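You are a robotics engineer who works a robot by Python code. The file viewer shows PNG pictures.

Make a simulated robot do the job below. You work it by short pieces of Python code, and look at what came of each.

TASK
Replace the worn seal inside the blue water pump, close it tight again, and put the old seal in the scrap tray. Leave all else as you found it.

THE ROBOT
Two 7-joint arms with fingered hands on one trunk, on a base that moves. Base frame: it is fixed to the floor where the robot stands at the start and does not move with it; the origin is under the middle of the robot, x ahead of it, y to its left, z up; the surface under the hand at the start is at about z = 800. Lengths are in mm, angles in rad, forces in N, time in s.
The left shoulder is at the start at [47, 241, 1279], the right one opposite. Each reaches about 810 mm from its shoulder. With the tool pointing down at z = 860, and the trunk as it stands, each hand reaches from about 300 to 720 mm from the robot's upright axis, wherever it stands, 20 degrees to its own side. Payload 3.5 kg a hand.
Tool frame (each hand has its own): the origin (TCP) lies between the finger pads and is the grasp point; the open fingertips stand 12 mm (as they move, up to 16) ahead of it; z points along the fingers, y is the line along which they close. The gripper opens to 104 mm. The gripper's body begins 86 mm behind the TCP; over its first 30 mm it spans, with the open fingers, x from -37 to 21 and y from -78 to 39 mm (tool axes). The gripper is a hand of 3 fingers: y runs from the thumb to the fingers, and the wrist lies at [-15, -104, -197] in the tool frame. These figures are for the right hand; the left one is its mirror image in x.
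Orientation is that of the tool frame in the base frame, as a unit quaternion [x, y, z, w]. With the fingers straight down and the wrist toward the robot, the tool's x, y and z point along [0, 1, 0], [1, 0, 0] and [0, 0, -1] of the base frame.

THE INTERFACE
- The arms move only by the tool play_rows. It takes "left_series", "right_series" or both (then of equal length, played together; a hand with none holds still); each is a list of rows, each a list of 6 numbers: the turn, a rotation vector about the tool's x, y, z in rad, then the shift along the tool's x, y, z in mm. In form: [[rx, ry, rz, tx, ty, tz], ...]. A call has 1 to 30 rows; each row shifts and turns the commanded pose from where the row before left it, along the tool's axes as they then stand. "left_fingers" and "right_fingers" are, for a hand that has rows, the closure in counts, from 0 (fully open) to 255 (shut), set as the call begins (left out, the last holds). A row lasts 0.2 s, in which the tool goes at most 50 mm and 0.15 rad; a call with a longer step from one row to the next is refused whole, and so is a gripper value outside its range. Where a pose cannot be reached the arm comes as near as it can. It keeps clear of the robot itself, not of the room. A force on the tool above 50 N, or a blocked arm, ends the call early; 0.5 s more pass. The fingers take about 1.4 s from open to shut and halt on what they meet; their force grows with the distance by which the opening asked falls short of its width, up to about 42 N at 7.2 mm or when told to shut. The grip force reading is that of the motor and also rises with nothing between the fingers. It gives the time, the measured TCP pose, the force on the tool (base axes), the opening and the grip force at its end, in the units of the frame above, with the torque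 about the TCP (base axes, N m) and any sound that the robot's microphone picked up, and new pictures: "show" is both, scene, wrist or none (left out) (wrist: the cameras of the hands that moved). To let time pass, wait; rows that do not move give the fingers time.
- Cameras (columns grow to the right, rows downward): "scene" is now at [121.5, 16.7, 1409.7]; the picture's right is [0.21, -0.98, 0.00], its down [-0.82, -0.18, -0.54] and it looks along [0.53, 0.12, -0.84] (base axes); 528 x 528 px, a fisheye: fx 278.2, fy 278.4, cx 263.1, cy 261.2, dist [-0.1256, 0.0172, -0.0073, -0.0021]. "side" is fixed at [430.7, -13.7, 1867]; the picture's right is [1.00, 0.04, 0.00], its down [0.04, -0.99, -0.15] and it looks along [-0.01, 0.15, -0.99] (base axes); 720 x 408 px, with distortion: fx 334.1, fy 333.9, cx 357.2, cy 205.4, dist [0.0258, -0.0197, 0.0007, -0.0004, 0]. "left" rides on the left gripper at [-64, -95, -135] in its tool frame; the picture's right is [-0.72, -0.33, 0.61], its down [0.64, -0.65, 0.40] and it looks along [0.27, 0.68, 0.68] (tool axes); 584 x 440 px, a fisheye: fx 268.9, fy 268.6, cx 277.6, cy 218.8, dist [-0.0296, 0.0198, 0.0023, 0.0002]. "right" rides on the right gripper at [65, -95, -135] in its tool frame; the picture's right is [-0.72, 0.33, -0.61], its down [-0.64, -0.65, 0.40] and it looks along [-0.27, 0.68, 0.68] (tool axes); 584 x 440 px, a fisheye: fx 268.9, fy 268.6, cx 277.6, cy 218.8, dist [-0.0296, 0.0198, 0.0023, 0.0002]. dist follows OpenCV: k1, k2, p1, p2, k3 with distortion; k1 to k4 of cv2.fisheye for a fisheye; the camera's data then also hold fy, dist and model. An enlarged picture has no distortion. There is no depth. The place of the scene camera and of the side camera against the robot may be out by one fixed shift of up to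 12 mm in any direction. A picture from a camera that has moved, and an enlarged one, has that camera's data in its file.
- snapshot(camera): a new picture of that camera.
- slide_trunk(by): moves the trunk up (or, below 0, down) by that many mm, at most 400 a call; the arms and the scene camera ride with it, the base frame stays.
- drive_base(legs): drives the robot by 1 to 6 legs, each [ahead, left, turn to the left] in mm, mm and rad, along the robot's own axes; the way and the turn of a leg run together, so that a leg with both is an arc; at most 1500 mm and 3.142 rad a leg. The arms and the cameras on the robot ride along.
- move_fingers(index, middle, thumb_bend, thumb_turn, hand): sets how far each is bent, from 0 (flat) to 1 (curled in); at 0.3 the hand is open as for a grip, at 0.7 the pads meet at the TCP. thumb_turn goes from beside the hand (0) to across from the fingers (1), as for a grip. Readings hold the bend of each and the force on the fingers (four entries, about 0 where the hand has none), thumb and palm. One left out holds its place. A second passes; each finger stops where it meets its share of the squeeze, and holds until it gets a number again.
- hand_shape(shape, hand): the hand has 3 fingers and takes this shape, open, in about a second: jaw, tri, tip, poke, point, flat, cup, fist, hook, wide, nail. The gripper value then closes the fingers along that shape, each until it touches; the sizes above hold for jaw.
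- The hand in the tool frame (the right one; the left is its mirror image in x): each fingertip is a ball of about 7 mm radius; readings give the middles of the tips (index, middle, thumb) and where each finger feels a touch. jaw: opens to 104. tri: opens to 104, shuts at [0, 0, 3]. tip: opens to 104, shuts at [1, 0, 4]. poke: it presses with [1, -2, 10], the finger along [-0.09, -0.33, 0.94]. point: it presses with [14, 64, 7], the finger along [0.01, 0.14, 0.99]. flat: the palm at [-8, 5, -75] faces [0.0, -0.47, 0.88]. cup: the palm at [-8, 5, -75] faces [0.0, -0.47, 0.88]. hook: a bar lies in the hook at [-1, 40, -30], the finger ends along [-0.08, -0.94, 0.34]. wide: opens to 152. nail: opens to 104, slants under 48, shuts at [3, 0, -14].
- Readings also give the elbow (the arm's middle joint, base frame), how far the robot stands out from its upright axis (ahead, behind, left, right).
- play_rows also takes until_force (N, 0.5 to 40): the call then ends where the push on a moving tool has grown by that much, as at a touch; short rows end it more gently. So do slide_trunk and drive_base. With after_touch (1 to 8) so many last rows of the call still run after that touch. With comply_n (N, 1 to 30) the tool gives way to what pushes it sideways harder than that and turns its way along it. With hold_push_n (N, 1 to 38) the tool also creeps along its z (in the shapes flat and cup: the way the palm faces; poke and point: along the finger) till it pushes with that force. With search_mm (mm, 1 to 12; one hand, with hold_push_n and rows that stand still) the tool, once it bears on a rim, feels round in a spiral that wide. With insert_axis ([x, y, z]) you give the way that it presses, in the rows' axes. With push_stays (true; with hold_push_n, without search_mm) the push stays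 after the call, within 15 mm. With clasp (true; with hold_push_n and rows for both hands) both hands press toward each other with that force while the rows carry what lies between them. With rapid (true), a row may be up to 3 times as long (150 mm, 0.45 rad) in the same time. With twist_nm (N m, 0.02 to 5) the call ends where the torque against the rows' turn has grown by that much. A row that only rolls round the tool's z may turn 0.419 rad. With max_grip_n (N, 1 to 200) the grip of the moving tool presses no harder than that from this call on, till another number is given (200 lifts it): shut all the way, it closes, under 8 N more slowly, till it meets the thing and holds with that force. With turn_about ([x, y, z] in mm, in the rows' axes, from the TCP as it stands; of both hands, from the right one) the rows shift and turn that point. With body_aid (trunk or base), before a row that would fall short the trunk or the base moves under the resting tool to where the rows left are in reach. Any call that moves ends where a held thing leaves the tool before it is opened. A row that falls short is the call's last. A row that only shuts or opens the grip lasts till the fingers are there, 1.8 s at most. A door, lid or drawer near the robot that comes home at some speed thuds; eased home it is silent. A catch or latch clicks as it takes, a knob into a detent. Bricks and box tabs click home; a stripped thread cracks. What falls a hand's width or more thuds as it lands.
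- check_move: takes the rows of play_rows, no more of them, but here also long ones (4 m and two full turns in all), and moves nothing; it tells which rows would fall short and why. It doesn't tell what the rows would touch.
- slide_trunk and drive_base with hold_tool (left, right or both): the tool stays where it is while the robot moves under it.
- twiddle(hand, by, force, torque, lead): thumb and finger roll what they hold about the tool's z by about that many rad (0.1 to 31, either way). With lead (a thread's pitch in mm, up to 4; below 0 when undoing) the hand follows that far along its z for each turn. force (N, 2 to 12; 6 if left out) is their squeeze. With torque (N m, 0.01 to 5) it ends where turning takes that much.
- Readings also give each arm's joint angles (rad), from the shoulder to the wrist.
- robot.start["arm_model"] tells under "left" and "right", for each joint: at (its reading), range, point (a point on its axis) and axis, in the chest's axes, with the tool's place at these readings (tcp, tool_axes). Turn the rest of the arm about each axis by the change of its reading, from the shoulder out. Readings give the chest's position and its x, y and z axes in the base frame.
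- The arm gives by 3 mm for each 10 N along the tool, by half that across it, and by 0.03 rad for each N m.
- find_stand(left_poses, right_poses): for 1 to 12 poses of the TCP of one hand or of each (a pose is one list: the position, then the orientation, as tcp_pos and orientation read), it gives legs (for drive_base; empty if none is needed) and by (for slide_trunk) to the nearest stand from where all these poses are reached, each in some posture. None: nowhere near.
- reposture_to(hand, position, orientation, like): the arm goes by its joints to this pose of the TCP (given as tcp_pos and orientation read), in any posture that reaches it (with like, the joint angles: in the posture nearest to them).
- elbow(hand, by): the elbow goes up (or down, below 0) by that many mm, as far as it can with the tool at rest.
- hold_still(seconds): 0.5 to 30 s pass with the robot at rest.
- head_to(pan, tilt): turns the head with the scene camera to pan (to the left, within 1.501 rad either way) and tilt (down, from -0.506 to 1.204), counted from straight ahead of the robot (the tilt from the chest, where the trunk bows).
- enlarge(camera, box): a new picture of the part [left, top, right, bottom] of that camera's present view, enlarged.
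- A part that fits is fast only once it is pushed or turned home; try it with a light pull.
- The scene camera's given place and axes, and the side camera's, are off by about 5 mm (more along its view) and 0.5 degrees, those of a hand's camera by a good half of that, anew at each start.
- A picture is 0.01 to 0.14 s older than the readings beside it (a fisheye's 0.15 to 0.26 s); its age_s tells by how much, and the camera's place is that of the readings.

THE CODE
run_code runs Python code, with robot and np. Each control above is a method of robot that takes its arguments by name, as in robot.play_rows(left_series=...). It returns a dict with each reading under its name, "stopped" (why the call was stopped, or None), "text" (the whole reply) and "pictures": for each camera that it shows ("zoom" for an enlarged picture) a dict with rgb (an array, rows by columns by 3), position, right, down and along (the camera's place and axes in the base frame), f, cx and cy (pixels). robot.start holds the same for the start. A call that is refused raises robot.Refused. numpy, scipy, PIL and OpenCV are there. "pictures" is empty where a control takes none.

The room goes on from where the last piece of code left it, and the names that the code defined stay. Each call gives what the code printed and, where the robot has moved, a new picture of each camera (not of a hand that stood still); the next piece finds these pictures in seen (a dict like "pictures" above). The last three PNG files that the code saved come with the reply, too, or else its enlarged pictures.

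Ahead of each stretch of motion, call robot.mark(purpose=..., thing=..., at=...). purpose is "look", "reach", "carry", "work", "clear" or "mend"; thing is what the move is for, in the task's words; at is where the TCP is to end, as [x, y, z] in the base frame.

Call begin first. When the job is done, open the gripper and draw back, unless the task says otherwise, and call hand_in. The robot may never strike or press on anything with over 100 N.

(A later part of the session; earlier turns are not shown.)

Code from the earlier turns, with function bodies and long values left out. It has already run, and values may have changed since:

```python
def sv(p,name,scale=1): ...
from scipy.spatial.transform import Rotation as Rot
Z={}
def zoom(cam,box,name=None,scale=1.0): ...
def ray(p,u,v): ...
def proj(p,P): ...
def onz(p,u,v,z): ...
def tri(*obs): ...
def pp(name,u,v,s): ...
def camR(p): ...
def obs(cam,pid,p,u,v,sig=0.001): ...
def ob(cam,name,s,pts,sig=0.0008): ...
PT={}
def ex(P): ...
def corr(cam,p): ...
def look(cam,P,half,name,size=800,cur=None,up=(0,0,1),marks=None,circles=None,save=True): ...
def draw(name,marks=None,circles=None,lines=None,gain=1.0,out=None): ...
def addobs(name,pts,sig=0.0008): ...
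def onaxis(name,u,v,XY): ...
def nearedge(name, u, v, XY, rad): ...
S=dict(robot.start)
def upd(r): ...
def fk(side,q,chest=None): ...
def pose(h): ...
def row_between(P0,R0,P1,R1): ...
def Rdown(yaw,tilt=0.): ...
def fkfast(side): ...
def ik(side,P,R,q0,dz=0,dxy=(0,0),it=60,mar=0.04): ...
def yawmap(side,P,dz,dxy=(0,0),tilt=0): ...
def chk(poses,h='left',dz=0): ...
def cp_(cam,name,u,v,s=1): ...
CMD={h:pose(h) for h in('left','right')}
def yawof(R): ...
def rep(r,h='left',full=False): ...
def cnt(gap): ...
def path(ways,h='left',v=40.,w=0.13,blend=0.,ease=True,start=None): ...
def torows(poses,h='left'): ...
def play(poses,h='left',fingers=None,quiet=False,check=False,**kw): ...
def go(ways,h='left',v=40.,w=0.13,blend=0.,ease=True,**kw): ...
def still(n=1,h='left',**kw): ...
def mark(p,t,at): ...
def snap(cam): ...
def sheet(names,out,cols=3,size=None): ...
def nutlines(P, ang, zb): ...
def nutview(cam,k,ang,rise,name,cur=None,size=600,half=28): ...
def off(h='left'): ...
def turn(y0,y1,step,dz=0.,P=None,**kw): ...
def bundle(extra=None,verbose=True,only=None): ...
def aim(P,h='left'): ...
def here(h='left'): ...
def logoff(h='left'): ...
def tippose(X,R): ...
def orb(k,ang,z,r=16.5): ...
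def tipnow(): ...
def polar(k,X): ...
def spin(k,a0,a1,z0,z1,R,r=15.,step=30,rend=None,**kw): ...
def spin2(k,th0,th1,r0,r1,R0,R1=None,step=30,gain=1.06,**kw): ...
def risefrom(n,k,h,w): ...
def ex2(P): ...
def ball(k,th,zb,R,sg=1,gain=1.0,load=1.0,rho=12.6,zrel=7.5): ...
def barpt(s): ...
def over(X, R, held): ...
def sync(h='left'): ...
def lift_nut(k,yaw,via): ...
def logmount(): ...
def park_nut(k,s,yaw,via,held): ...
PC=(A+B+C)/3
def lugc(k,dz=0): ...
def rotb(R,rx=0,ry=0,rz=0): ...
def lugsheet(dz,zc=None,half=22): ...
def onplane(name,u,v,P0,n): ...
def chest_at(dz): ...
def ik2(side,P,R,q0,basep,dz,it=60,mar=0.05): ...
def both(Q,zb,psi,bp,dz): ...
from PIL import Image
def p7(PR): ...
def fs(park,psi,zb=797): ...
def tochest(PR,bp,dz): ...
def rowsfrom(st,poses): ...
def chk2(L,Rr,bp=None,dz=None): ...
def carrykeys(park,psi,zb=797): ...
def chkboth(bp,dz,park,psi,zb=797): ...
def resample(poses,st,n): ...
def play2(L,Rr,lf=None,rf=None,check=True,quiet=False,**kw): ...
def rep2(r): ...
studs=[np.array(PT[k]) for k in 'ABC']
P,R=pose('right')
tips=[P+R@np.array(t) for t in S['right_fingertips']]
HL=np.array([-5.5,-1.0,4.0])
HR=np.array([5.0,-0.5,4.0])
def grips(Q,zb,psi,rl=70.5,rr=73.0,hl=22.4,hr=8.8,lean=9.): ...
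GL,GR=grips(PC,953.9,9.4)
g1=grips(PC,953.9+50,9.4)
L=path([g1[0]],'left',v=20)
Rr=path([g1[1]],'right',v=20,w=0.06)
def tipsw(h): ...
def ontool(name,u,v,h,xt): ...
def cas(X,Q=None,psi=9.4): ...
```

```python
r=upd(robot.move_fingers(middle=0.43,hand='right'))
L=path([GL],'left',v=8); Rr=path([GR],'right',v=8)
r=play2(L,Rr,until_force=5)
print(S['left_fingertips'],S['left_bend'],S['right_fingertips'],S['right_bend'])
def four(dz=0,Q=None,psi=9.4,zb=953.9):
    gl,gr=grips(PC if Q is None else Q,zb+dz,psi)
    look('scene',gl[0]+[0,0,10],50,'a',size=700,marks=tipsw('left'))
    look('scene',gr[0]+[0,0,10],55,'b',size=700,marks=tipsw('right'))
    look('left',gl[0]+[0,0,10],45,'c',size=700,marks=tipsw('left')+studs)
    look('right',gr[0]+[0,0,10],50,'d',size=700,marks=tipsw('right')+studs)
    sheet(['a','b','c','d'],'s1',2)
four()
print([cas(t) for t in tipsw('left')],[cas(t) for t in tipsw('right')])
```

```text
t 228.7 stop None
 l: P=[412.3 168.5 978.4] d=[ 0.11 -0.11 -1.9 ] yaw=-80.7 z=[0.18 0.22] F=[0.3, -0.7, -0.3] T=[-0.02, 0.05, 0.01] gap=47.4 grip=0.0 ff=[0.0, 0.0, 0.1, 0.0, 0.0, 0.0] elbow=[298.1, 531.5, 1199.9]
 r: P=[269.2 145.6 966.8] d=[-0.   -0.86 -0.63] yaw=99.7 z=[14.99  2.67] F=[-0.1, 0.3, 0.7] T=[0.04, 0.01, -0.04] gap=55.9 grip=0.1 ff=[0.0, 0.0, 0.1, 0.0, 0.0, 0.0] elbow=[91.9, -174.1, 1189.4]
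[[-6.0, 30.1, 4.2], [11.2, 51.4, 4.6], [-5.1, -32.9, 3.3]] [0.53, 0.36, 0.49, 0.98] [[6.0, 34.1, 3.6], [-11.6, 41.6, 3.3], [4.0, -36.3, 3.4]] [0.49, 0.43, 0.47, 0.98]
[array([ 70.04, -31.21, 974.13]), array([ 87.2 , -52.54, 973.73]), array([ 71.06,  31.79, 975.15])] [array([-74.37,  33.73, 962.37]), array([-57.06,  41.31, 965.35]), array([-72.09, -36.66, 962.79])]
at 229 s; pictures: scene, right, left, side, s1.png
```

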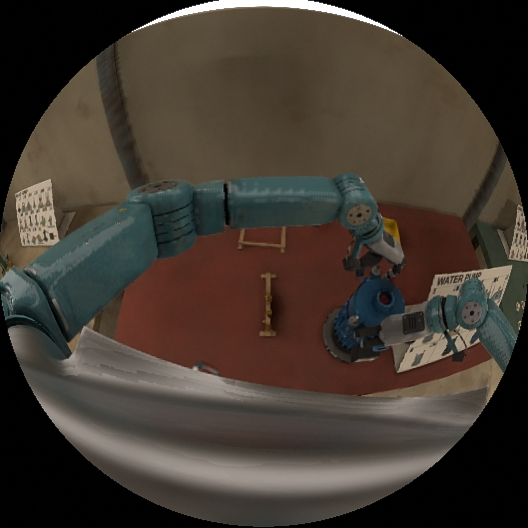

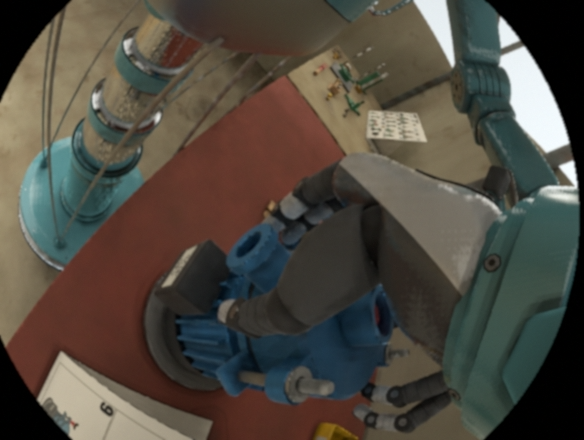

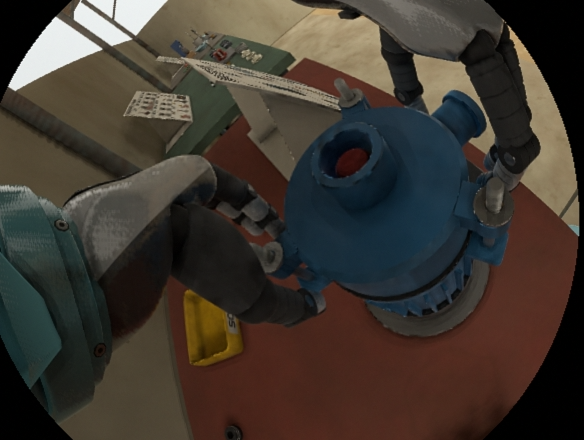

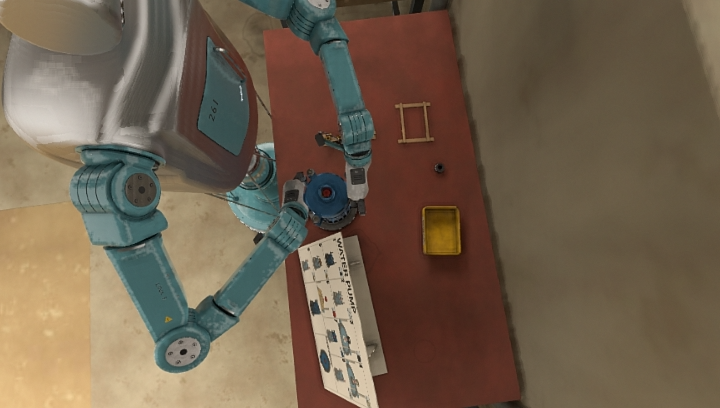

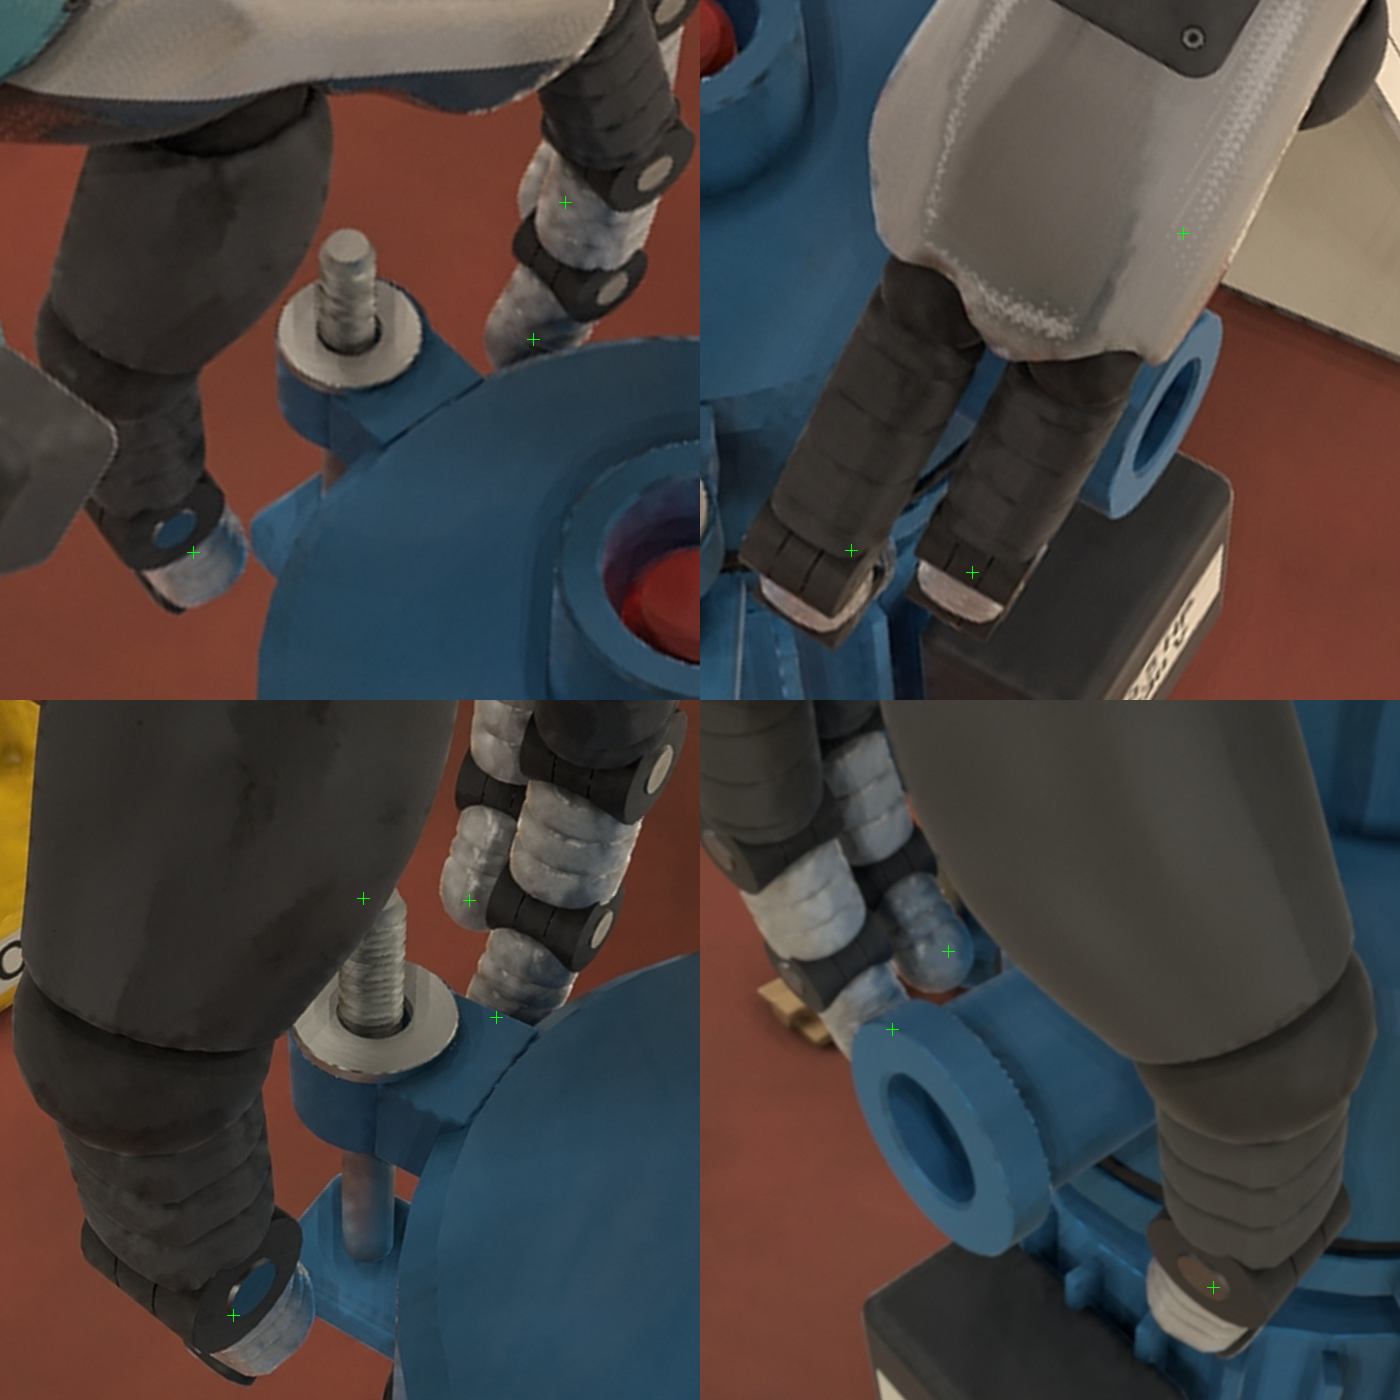

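```python
mark('reach','pump casing (grip under lug and outlet)',GL[0])
r=upd(robot.move_fingers(index=0.7,thumb_bend=0.7,hand='left')); rep2(r)
r=upd(robot.move_fingers(index=0.7,thumb_bend=0.7,hand='right')); rep2(r)
print(S['left_fingertips'],S['left_bend'],S['right_fingertips'],S['right_bend'])
four()
print([cas(t) for t in tipsw('left')],[cas(t) for t in tipsw('right')])
```

```text
t 230.0 stop None
 l: P=[411.  169.7 977.7] d=[-1.19  1.09 -2.6 ] yaw=-80.7 z=[0.76 0.46] F=[-4.3, -2.3, -6.4] T=[0.02, -0.44, 0.05] gap=3.0 grip=0.2 ff=[0.1, 0.0, 0.1, 0.0, 0.2, 0.0] elbow=[293.9, 528.7, 1196.1]
 r: P=[268.7 145.7 967.1] d=[-0.5  -0.76 -0.33] yaw=99.7 z=[14.97  2.87] F=[0.6, 0.3, 0.7] T=[0.0, 0.01, -0.03] gap=55.9 grip=0.1 ff=[0.0, 0.1, 0.0, 0.0, 0.0, 0.0] elbow=[91.9, -174.1, 1189.4]
t 231.4 stop None
 l: P=[411.6 167.9 980.1] d=[-0.59 -0.71 -0.2 ] yaw=-80.8 z=[0.17 0.41] F=[-2.0, -0.7, -0.2] T=[0.08, -0.2, 0.02] gap=3.9 grip=1.0 ff=[0.3, 0.0, 0.1, 0.0, 1.9, 0.0] elbow=[302.0, 530.6, 1199.5]
    touch [[-6.5, 9.6, -2.6], None, [-4.2, -8.3, -3.1]] tips [[-5.5, 9.3, 4.4], [11.2, 51.4, 4.6], [-4.9, -10.4, 2.9]]
 r: P=[270.  147.8 969.7] d=[0.8  1.34 2.27] yaw=99.5 z=[15.13  3.25] F=[2.5, 2.3, 2.1] T=[-0.4, 0.21, -0.01] gap=11.9 grip=5.2 ff=[4.0, 0.0, 0.0, 0.1, 6.0, 0.0] elbow=[91.5, -174.3, 1192.4]
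    touch [[7.2, 12.7, -5.0], None, [5.4, -17.1, -5.1]] tips [[6.4, 9.5, 5.0], [-11.6, 41.6, 3.3], [5.0, -16.9, 5.4]]
[[-5.5, 9.3, 4.4], [11.2, 51.4, 4.6], [-4.9, -10.4, 2.9]] [0.67, 0.36, 0.69, 0.99] [[6.4, 9.5, 5.0], [-11.6, 41.6, 3.3], [5.0, -16.9, 5.4]] [0.65, 0.43, 0.67, 0.99]
[array([ 69.77, -10.87, 975.65]), array([ 86.31, -53.03, 975.33]), array([ 70.45,   8.82, 977.23])] [array([-73.24,  11.23, 963.84]), array([-55.76,  43.31, 968.53]), array([-71.77, -15.17, 963.47])]
at 231 s; pictures: scene, right, left, side, s1.png
```

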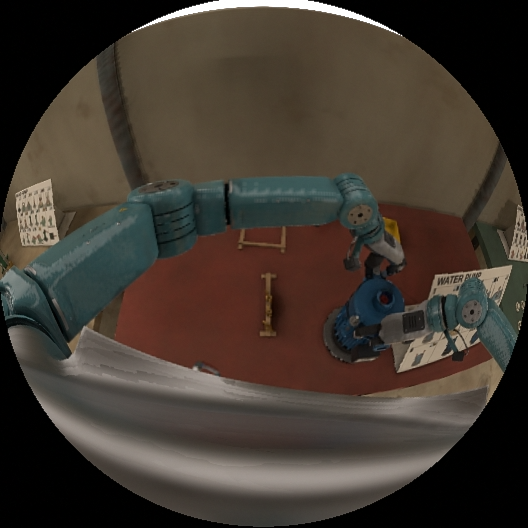

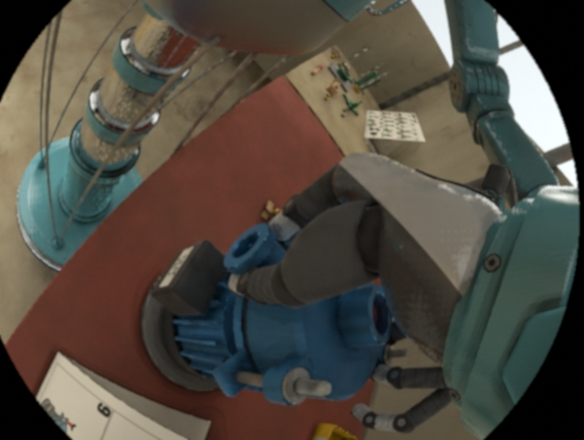

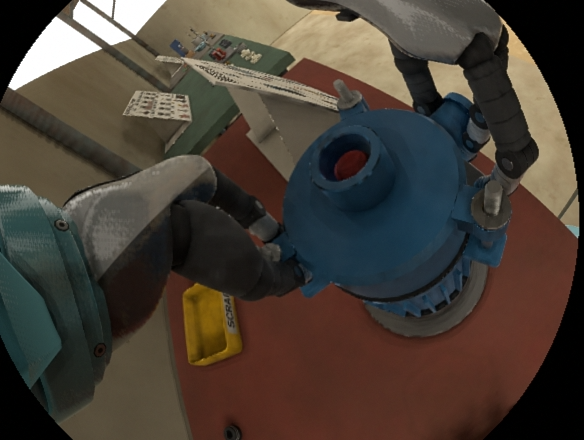

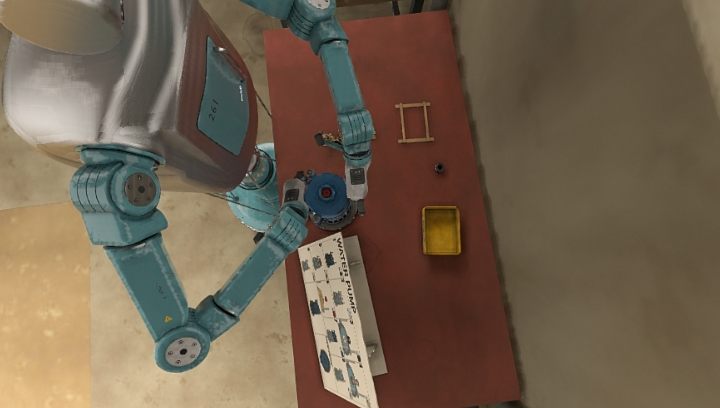

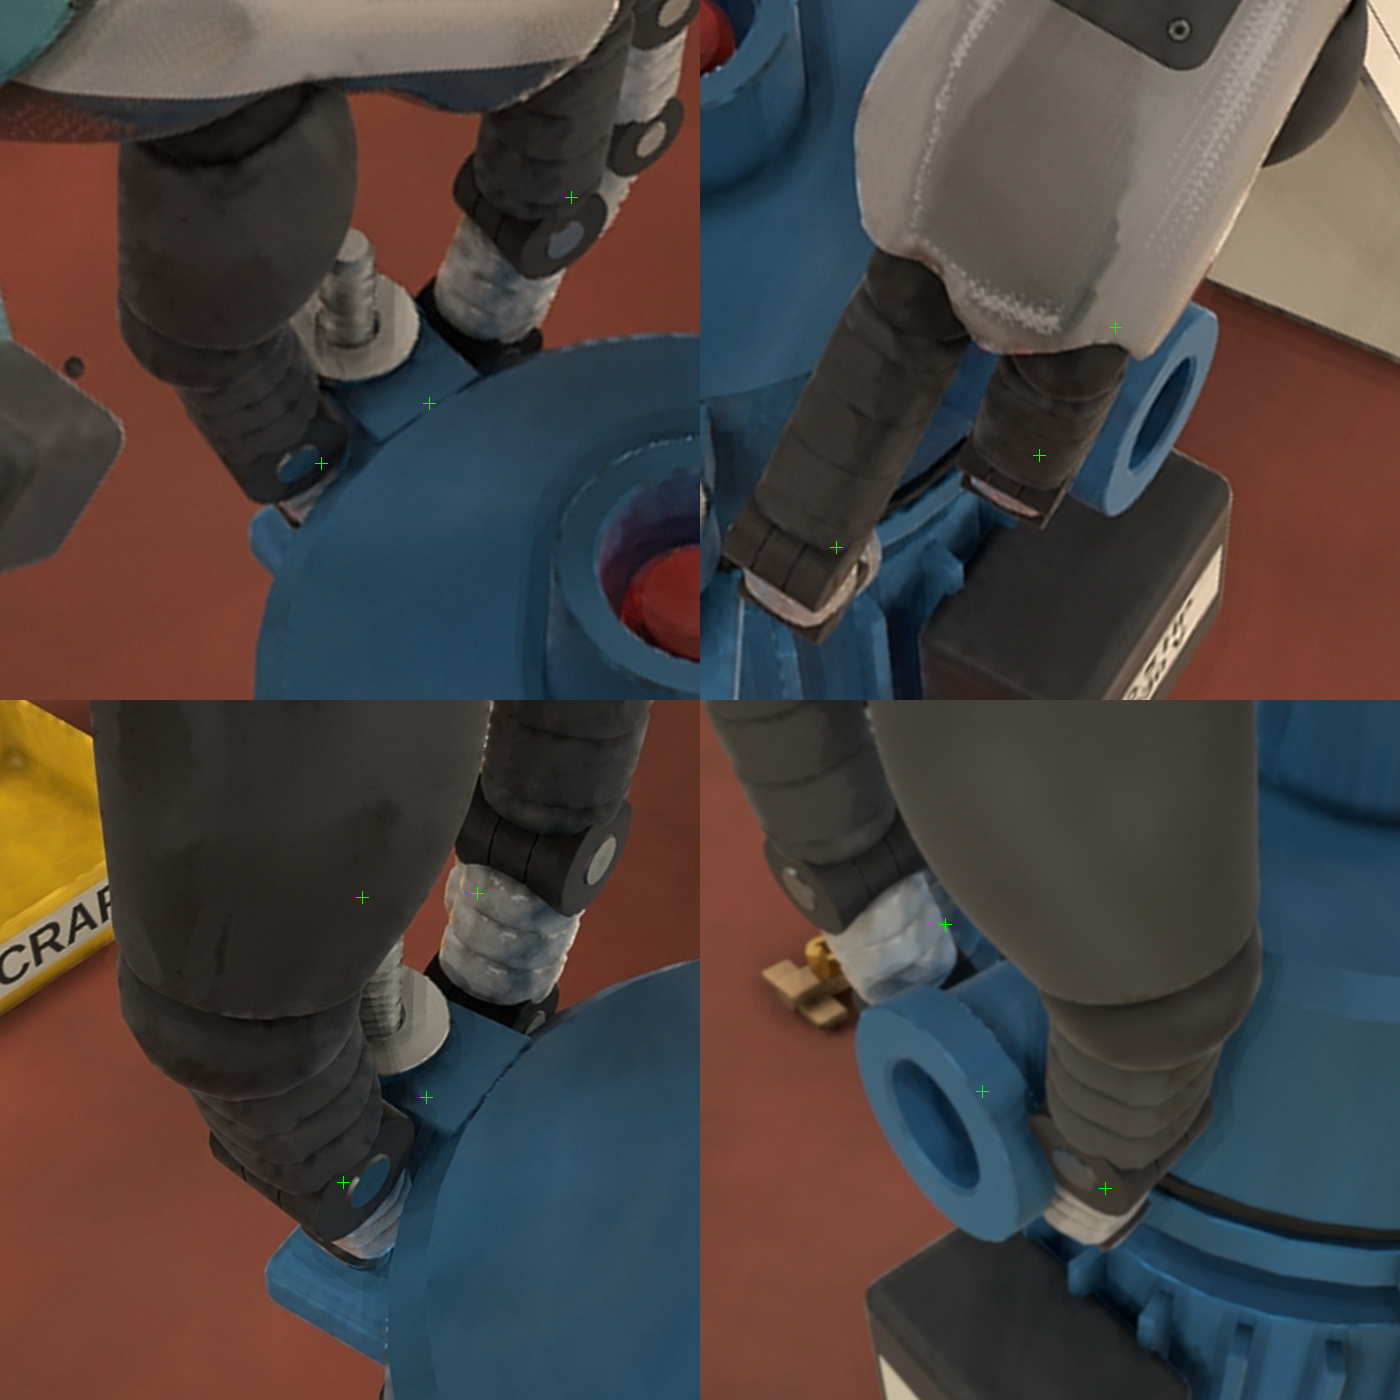

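```python
def shift2(d,n,hold=0,dR=None,**kw):
    d=np.array(d,float); dR=d if dR is None else np.array(dR,float)
    t=np.r_[(np.arange(n)+1)/n,np.ones(hold)]
    L=[(CMD['left'][0]+d*x,CMD['left'][1]) for x in t]; Rr=[(CMD['right'][0]+dR*x,CMD['right'][1]) for x in t]
    return play2(L,Rr,**kw)
look('scene',[PT['B'][0],PT['B'][1],995],30,'B0',size=600)
mark('carry','pump casing',GL[0]+[0,0,90])
r=shift2([0,0,10],5,hold=2)
print(S['left_mean force'],S['right_mean force'],S['chest position'])
print(S['left_fingertips'],S['left_bend'],S['right_fingertips'],S['right_bend'])
four(5)
look('scene',[PT['B'][0],PT['B'][1],995],30,'B1',size=600)
sheet(['B0','B1'],'s2',2)
```

```text
t 232.2 stop stopped in row 2 (left hand): the held thing left the tool; the commanded pose is now the measured one
 l: P=[413.1 169.7 980.4] d=[0. 0. 0.] yaw=-79.4 z=[-0.62  0.14] F=[-0.9, 0.3, 0.0] T=[-0.03, 0.03, -0.03] gap=4.1 grip=0.1 ff=[0.0, 0.0, 0.0, 0.1, 0.1, 0.1] elbow=[302.0, 530.6, 1199.5]
 r: P=[270.5 145.9 967.5] d=[0. 0. 0.] yaw=99.1 z=[14.11  3.72] F=[0.8, 0.2, -1.3] T=[0.03, 0.03, 0.02] gap=16.8 grip=0.1 ff=[0.0, 0.0, 0.0, 0.0, 0.0, 0.0] elbow=[92.2, -172.6, 1189.2]
    stopped in row 2 (left hand): the held thing left the tool; the commanded pose is now the measured one
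[-3.14, 0.37, -0.54] [2.05, 0.4, 0.86] [9.1, 327.6, 1333.2]
[[-6.9, 8.5, 4.0], [11.2, 51.4, 4.6], [-6.5, -11.6, 3.8]] [0.68, 0.36, 0.71, 0.97] [[6.6, 14.6, 5.9], [-11.6, 41.6, 3.3], [4.9, -18.3, 5.2]] [0.62, 0.43, 0.67, 0.98]
at 232 s; pictures: scene, right, side, s1.png, s2.png
```

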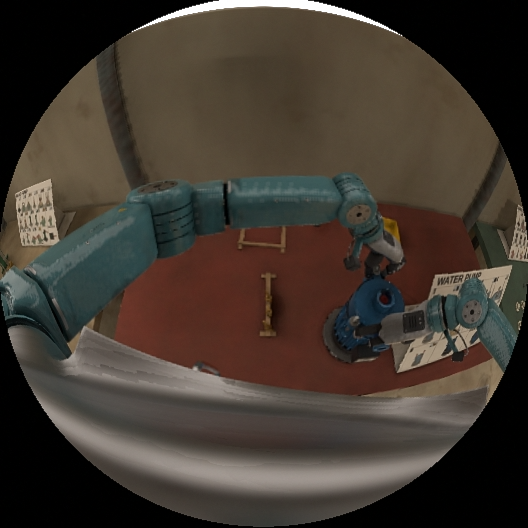

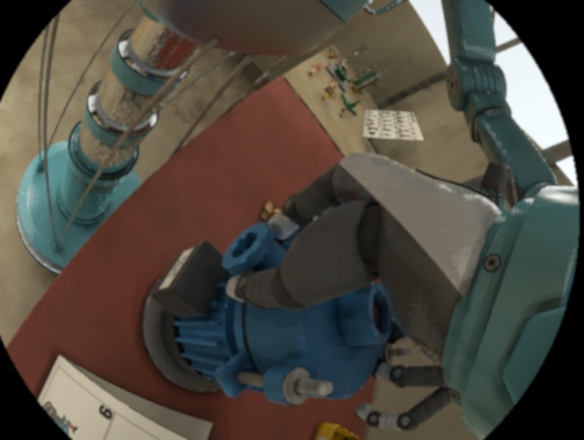

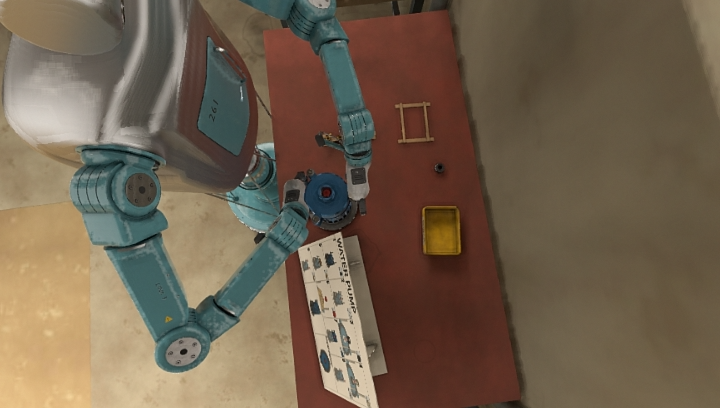

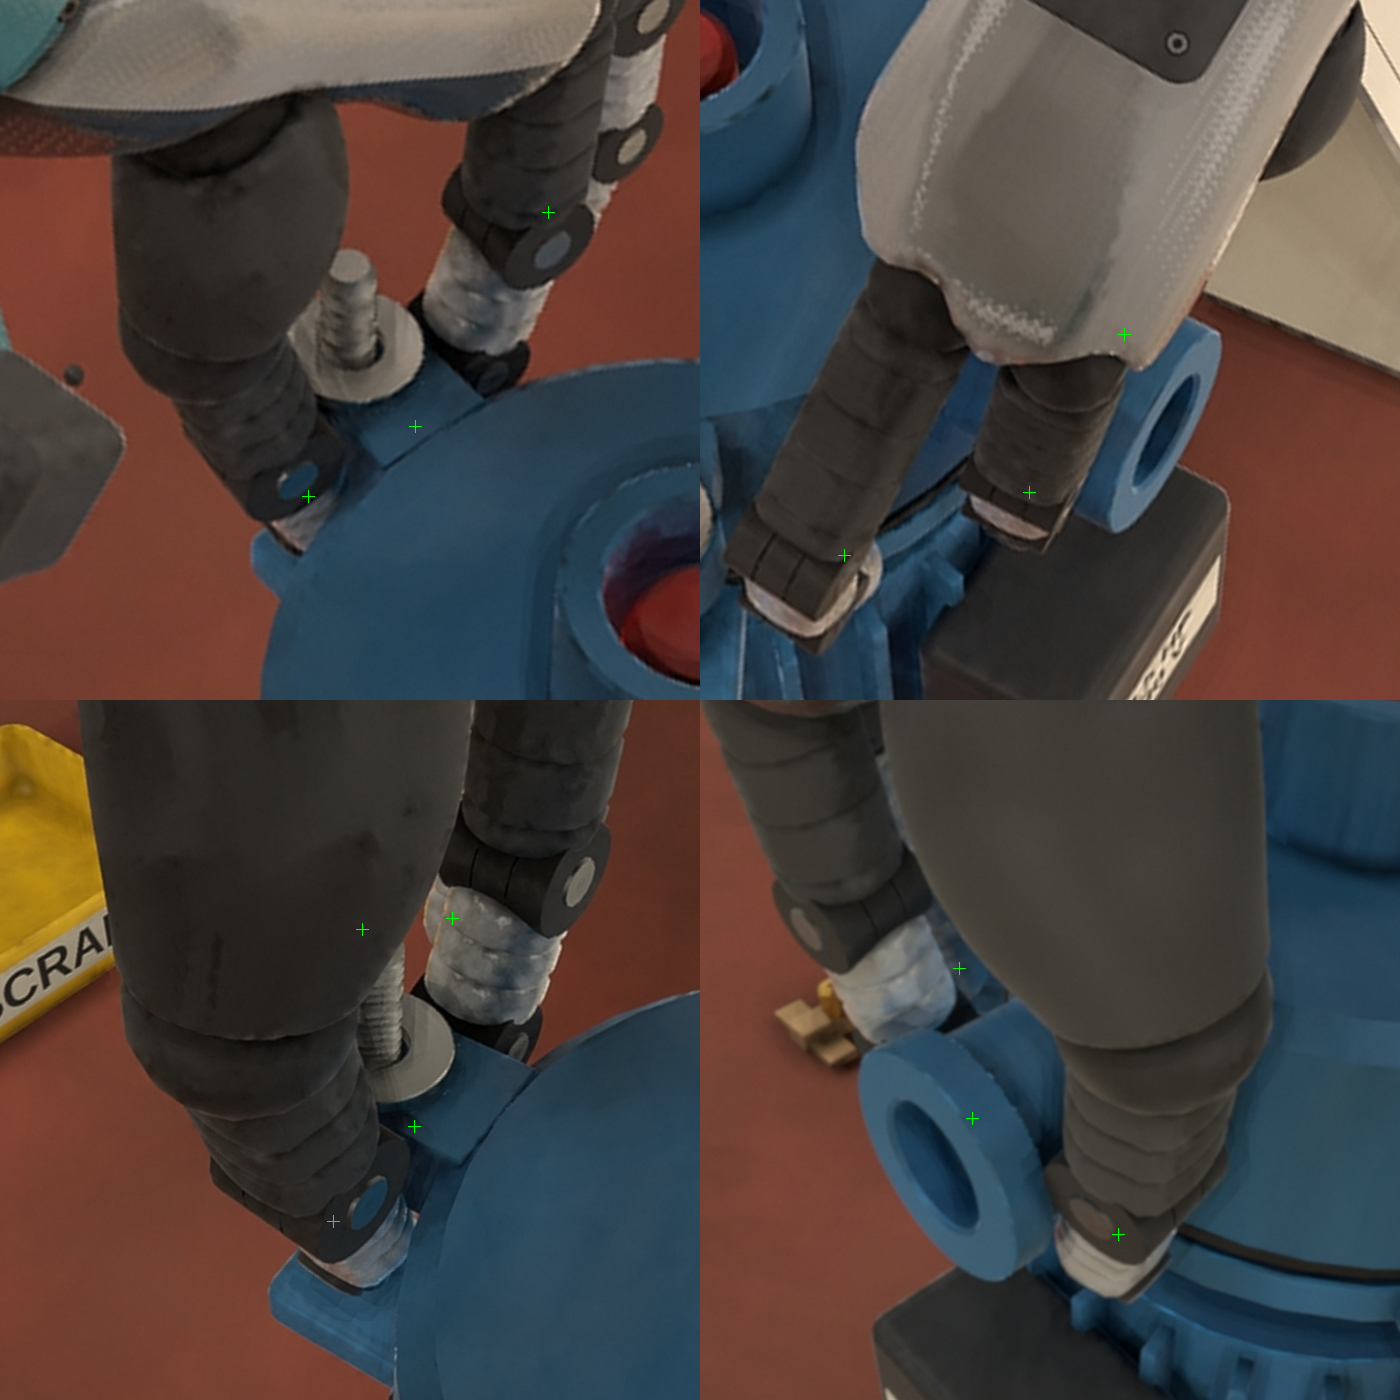

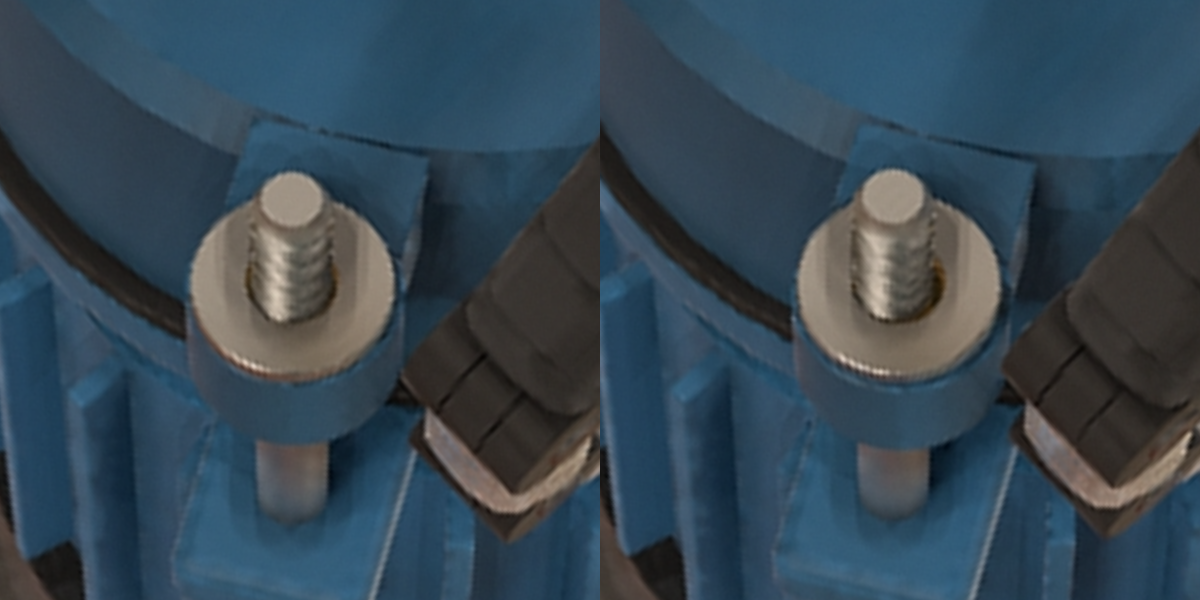

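```python
def fing():
    for h in('left','right'):
        print('  ',h[0],'tips',S[h+'_fingertips'][0],S[h+'_fingertips'][2],'bend',S[h+'_bend'],'ff',S[h+'_finger forces'],'mean',S.get(h+'_mean force'),'P',S[h+'_tcp_pos'])
mark('mend','pump casing (firmer grip under lug and outlet)',GL[0])
r=upd(robot.move_fingers(index=0.76,thumb_bend=0.76,hand='right')); rep2(r); fing()
r=upd(robot.move_fingers(index=0.76,thumb_bend=0.76,hand='left')); rep2(r); fing()
for i in range(2):
    r=upd(robot.hold_still(seconds=0.5)); rep2(r); fing()
four(0)
look('scene',[PT['B'][0],PT['B'][1],995],30,'B1',size=600)
sheet(['B0','B1'],'s2',2)
```

```text
t 233.6 stop None
 l: P=[412.  169.7 979.1] d=[-1.1  0.  -1.3] yaw=-79.8 z=[-0.85  0.53] F=[-1.9, 3.4, 0.0] T=[-0.06, -0.01, 0.01] gap=0.6 grip=7.0 ff=[4.4, 0.0, 0.1, 0.1, 8.9, 0.0] elbow=[299.7, 532.0, 1198.6]
    touch [[-6.4, 9.3, -7.7], None, [-2.4, -9.1, -5.2]] tips [[-6.1, 8.5, 4.5], [11.2, 51.4, 4.6], [-3.6, -7.2, 2.2]]
 r: P=[271.  144.4 963.1] d=[ 0.5 -1.5 -4.4] yaw=99.0 z=[14.77  2.96] F=[2.9, -2.8, -2.1] T=[0.05, -0.03, -0.14] gap=4.1 grip=18.7 ff=[17.4, 0.1, 0.1, 0.0, 20.1, 0.0] elbow=[94.4, -177.8, 1188.3]
    touch [[8.4, 17.5, -11.9], None, [4.8, -10.0, -8.1]] tips [[6.7, 11.1, 4.9], [-11.6, 41.6, 3.3], [6.2, -6.4, 2.2]]
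   l tips [-6.1, 8.5, 4.5] [-3.6, -7.2, 2.2] bend [0.68, 0.36, 0.69, 1.0] ff [4.4, 0.0, 0.1, 0.1, 8.9, 0.0] mean [-0.71, 0.89, -0.11] P [412.0, 169.7, 979.1]
   r tips [6.7, 11.1, 4.9] [6.2, -6.4, 2.2] bend [0.67, 0.43, 0.69, 0.99] ff [17.4, 0.1, 0.1, 0.0, 20.1, 0.0] mean [3.43, -0.36, -1.72] P [271.0, 144.4, 963.1]
t 234.6 stop None
 l: P=[410.5 171.5 976.3] d=[-2.6  1.8 -4.1] yaw=-79.9 z=[-0.49  0.96] F=[-5.0, 6.4, 0.3] T=[-0.03, -0.04, 0.01] gap=0.0 grip=11.3 ff=[6.8, 0.1, 0.1, 0.1, 15.7, 0.0] elbow=[298.6, 527.1, 1195.9]
    touch [[-6.8, 11.9, -6.6], None, [-3.4, -6.9, -6.8]] tips [[-5.9, 6.6, 2.9], [11.2, 51.4, 4.6], [-3.3, -4.4, 1.5]]
 r: P=[270.9 144.2 962.8] d=[ 0.4 -1.7 -4.7] yaw=99.2 z=[14.76  2.99] F=[3.6, -2.1, -1.0] T=[0.12, -0.02, -0.12] gap=3.4 grip=18.5 ff=[17.5, 0.0, 0.0, 0.0, 19.8, 0.1] elbow=[94.4, -177.8, 1188.3]
    touch [[9.4, 17.9, -11.5], None, [3.8, -10.2, -8.3]] tips [[6.7, 11.1, 4.9], [-11.6, 41.6, 3.3], [6.2, -6.4, 2.2]]
   l tips [-5.9, 6.6, 2.9] [-3.3, -4.4, 1.5] bend [0.71, 0.36, 0.72, 1.0] ff [6.8, 0.1, 0.1, 0.1, 15.7, 0.0] mean [-5.1, 6.31, -0.31] P [410.5, 171.5, 976.3]
   r tips [6.7, 11.1, 4.9] [6.2, -6.4, 2.2] bend [0.67, 0.43, 0.69, 0.99] ff [17.5, 0.0, 0.0, 0.0, 19.8, 0.1] mean [3.4, -2.84, -1.78] P [270.9, 144.2, 962.8]
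t 235.1 stop None
 l: P=[410.5 171.5 976.2] d=[-2.6  1.8 -4.2] yaw=-79.9 z=[-0.49  0.96] F=[-6.2, 7.9, -0.4] T=[-0.04, -0.07, 0.0] gap=0.0 grip=11.5 ff=[6.7, 0.1, 0.0, 0.0, 15.6, 0.0] elbow=[298.6, 527.1, 1195.9]
    touch [[-7.3, 12.1, -7.5], None, [-2.7, -6.6, -7.0]] tips [[-5.9, 6.6, 2.9], [11.2, 51.4, 4.6], [-3.3, -4.4, 1.5]]
 r: P=[270.9 144.2 962.8] d=[ 0.4 -1.7 -4.7] yaw=99.2 z=[14.76  2.99] F=[4.5, -2.5, -1.3] T=[0.05, -0.01, -0.09] gap=3.4 grip=18.3 ff=[17.4, 0.0, 0.0, 0.0, 19.9, 0.0] elbow=[94.4, -177.8, 1188.3]
    touch [[9.1, 18.4, -12.1], None, [4.9, -10.7, -8.1]] tips [[6.7, 11.1, 4.9], [-11.6, 41.6, 3.3], [6.2, -6.4, 2.2]]
   l tips [-5.9, 6.6, 2.9] [-3.3, -4.4, 1.5] bend [0.71, 0.36, 0.72, 1.0] ff [6.7, 0.1, 0.0, 0.0, 15.6, 0.0] mean [-5.97, 6.81, 0.24] P [410.5, 171.5, 976.2]
   r tips [6.7, 11.1, 4.9] [6.2, -6.4, 2.2] bend [0.67, 0.43, 0.69, 0.99] ff [17.4, 0.0, 0.0, 0.0, 19.9, 0.0] mean [3.8, -2.58, -1.82] P [270.9, 144.2, 962.8]
t 235.6 stop None
 l: P=[410.5 171.5 976.2] d=[-2.6  1.8 -4.2] yaw=-79.9 z=[-0.49  0.96] F=[-5.6, 6.6, 0.4] T=[-0.04, -0.08, 0.05] gap=0.0 grip=11.2 ff=[6.7, 0.1, 0.0, 0.0, 15.7, 0.1] elbow=[298.6, 527.1, 1195.9]
    touch [[-7.3, 12.1, -6.4], None, [-2.9, -6.7, -7.3]] tips [[-5.9, 6.6, 2.9], [11.2, 51.4, 4.6], [-3.3, -4.4, 1.5]]
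 r: P=[270.9 144.2 962.8] d=[ 0.4 -1.7 -4.7] yaw=99.2 z=[14.76  2.99] F=[3.4, -2.4, -2.7] T=[0.08, 0.0, -0.1] gap=3.4 grip=18.7 ff=[17.5, 0.0, 0.0, 0.0, 20.0, 0.0] elbow=[94.4, -177.8, 1188.3]
    touch [[9.6, 17.6, -12.0], None, [5.5, -9.4, -8.5]] tips [[6.7, 11.1, 4.9], [-11.6, 41.6, 3.3], [6.2, -6.4, 2.2]]
   l tips [-5.9, 6.6, 2.9] [-3.3, -4.4, 1.5] bend [0.71, 0.36, 0.72, 1.0] ff [6.7, 0.1, 0.0, 0.0, 15.7, 0.1] mean [-5.82, 7.5, 0.23] P [410.5, 171.5, 976.2]
   r tips [6.7, 11.1, 4.9] [6.2, -6.4, 2.2] bend [0.67, 0.43, 0.69, 0.99] ff [17.5, 0.0, 0.0, 0.0, 20.0, 0.0] mean [4.19, -2.66, -1.52] P [270.9, 144.2, 962.8]
Traceback (most recent call last):
  File "code88", line 11, in <module>
    sheet(['B0','B1'],'s2',2)
    ~~~~~^^^^^^^^^^^^^^^^^^^^
  File "code16", line 4, in sheet
    ims=[np.array(Image.open(n+'.png').convert('RGB')) for n in names]
                  ~~~~~~~~~~^^^^^^^^^^
FileNotFoundError: [Errno 2] No such file or directory: 'B0.png'
at 236 s; pictures: scene, right, left, side, s1.png, B1.png
```

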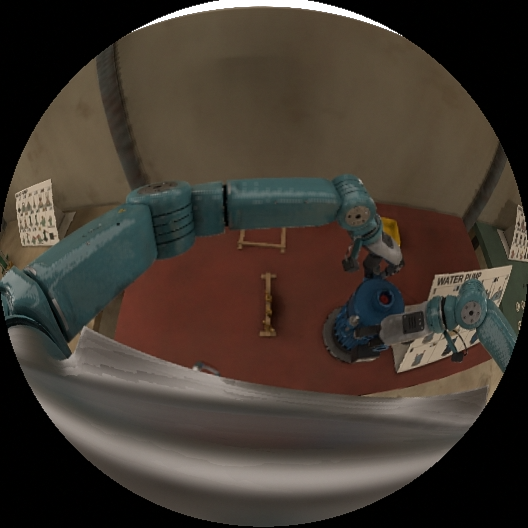

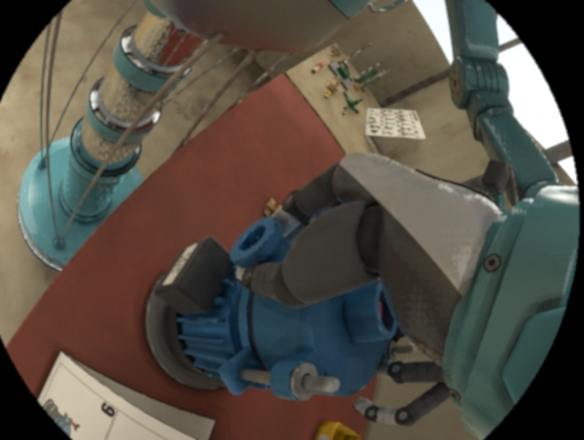

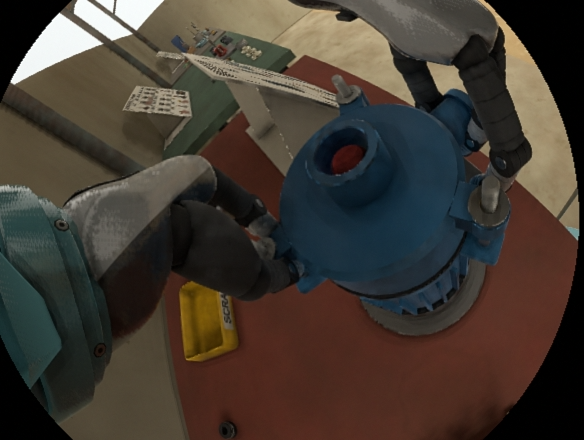

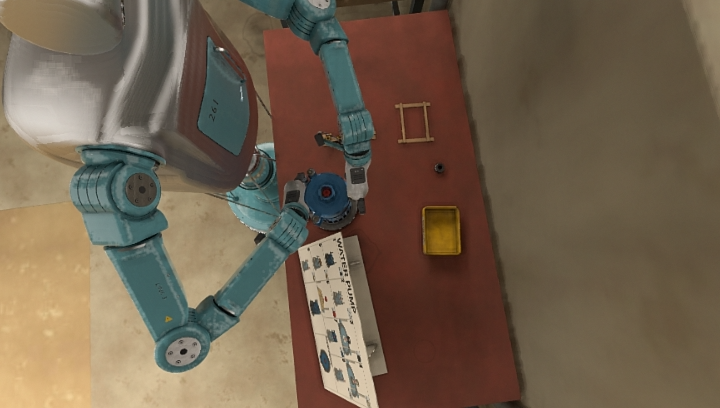

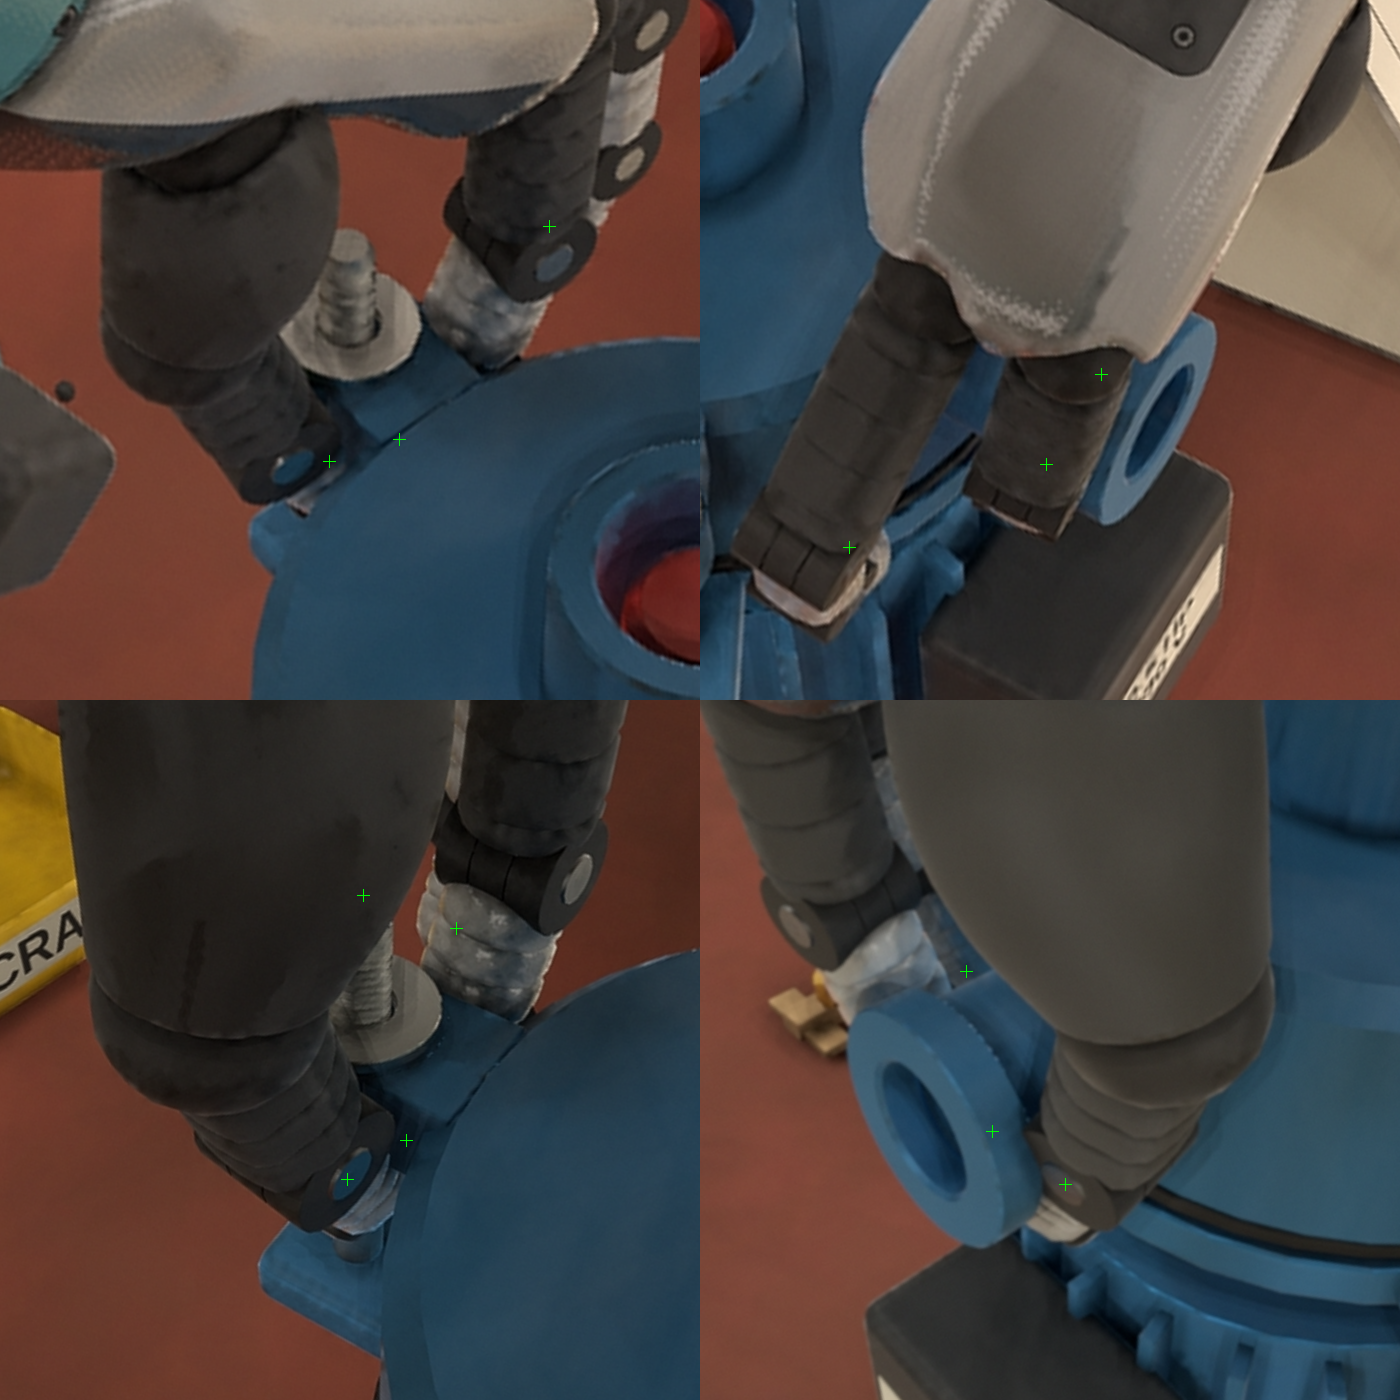

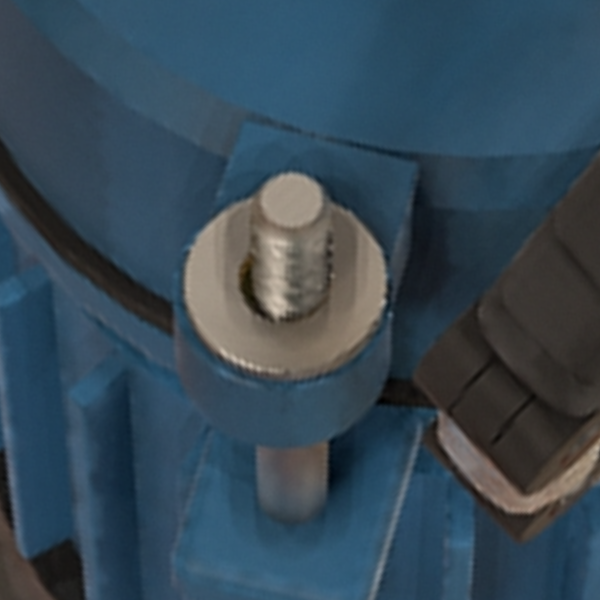

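```python
def sheet(names,out,cols=2):
    ims=[]
    for n in names:
        try: ims.append(np.array(Image.open(n+'.png').convert('RGB')))
        except FileNotFoundError: ims.append(np.array(Z[n]['rgb']))
    h=max(i.shape[0] for i in ims); w=max(i.shape[1] for i in ims); rows=(len(ims)+cols-1)//cols
    o=np.zeros((rows*h,cols*w,3),np.uint8)
    for k,i in enumerate(ims): o[k//cols*h:k//cols*h+i.shape[0],k%cols*w:k%cols*w+i.shape[1]]=i
    Image.fromarray(o).save(out+'.png')
mark('carry','pump casing',GL[0]+[0,0,90])
r=shift2([-0.9,1.1,14],5,hold=3,dR=[0.6,-0.4,14]); fing()
def lugs3(tag,dz=0):
    for k in 'ABC': look('scene',[PT[k][0],PT[k][1],997+dz/2],32,k+tag,size=500)
    look('left',[PT['B'][0],PT['B'][1],997+dz/2],32,'Bl'+tag,size=500); look('left',[PT['C'][0],PT['C'][1],997+dz/2],32,'Cl'+tag,size=500)
    look('right',[PT['C'][0],PT['C'][1],997+dz/2],32,'Cr'+tag,size=500)
    sheet([k+tag for k in('A','B','C','Bl','Cl','Cr')],'s2',3)
four(8); lugs3('1',8)
```

```text
t 237.4 stop None
 l: P=[409.2 171.2 988.2] d=[-3.   0.4 -6.2] yaw=-79.9 z=[-0.67  0.74] F=[-5.8, 3.3, -9.0] T=[-0.03, -0.05, 0.05] gap=0.0 grip=12.6 ff=[9.0, 0.1, 0.0, 0.1, 15.6, 0.0] elbow=[301.7, 536.6, 1201.2]
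    touch [[-6.1, 11.1, -5.1], None, [-2.6, -2.7, -8.5]] tips [[-6.1, 7.9, 2.0], [11.2, 51.4, 4.6], [-1.6, 0.7, -1.3]]
 r: P=[271.4 145.7 976.7] d=[ 0.3  0.2 -4.8] yaw=99.0 z=[14.39  2.73] F=[4.5, 1.0, -9.5] T=[-0.03, 0.0, -0.13] gap=0.2 grip=17.9 ff=[17.5, 0.1, 0.1, 0.0, 17.6, 0.0] elbow=[95.2, -176.6, 1193.4]
    touch [[6.2, 14.3, -3.8], None, [4.2, -4.0, -10.5]] tips [[6.3, 10.6, 2.8], [-11.6, 41.6, 3.3], [3.6, -0.8, -0.4]]
   l tips [-6.1, 7.9, 2.0] [-1.6, 0.7, -1.3] bend [0.7, 0.36, 0.74, 1.0] ff [9.0, 0.1, 0.0, 0.1, 15.6, 0.0] mean [-6.93, 3.95, -8.35] P [409.2, 171.2, 988.2]
   r tips [6.3, 10.6, 2.8] [3.6, -0.8, -0.4] bend [0.68, 0.43, 0.74, 1.0] ff [17.5, 0.1, 0.1, 0.0, 17.6, 0.0] mean [5.75, -1.13, -9.27] P [271.4, 145.7, 976.7]
at 240 s; pictures: scene, right, left, side, Cl1.png, Cr1.png, s2.png
```

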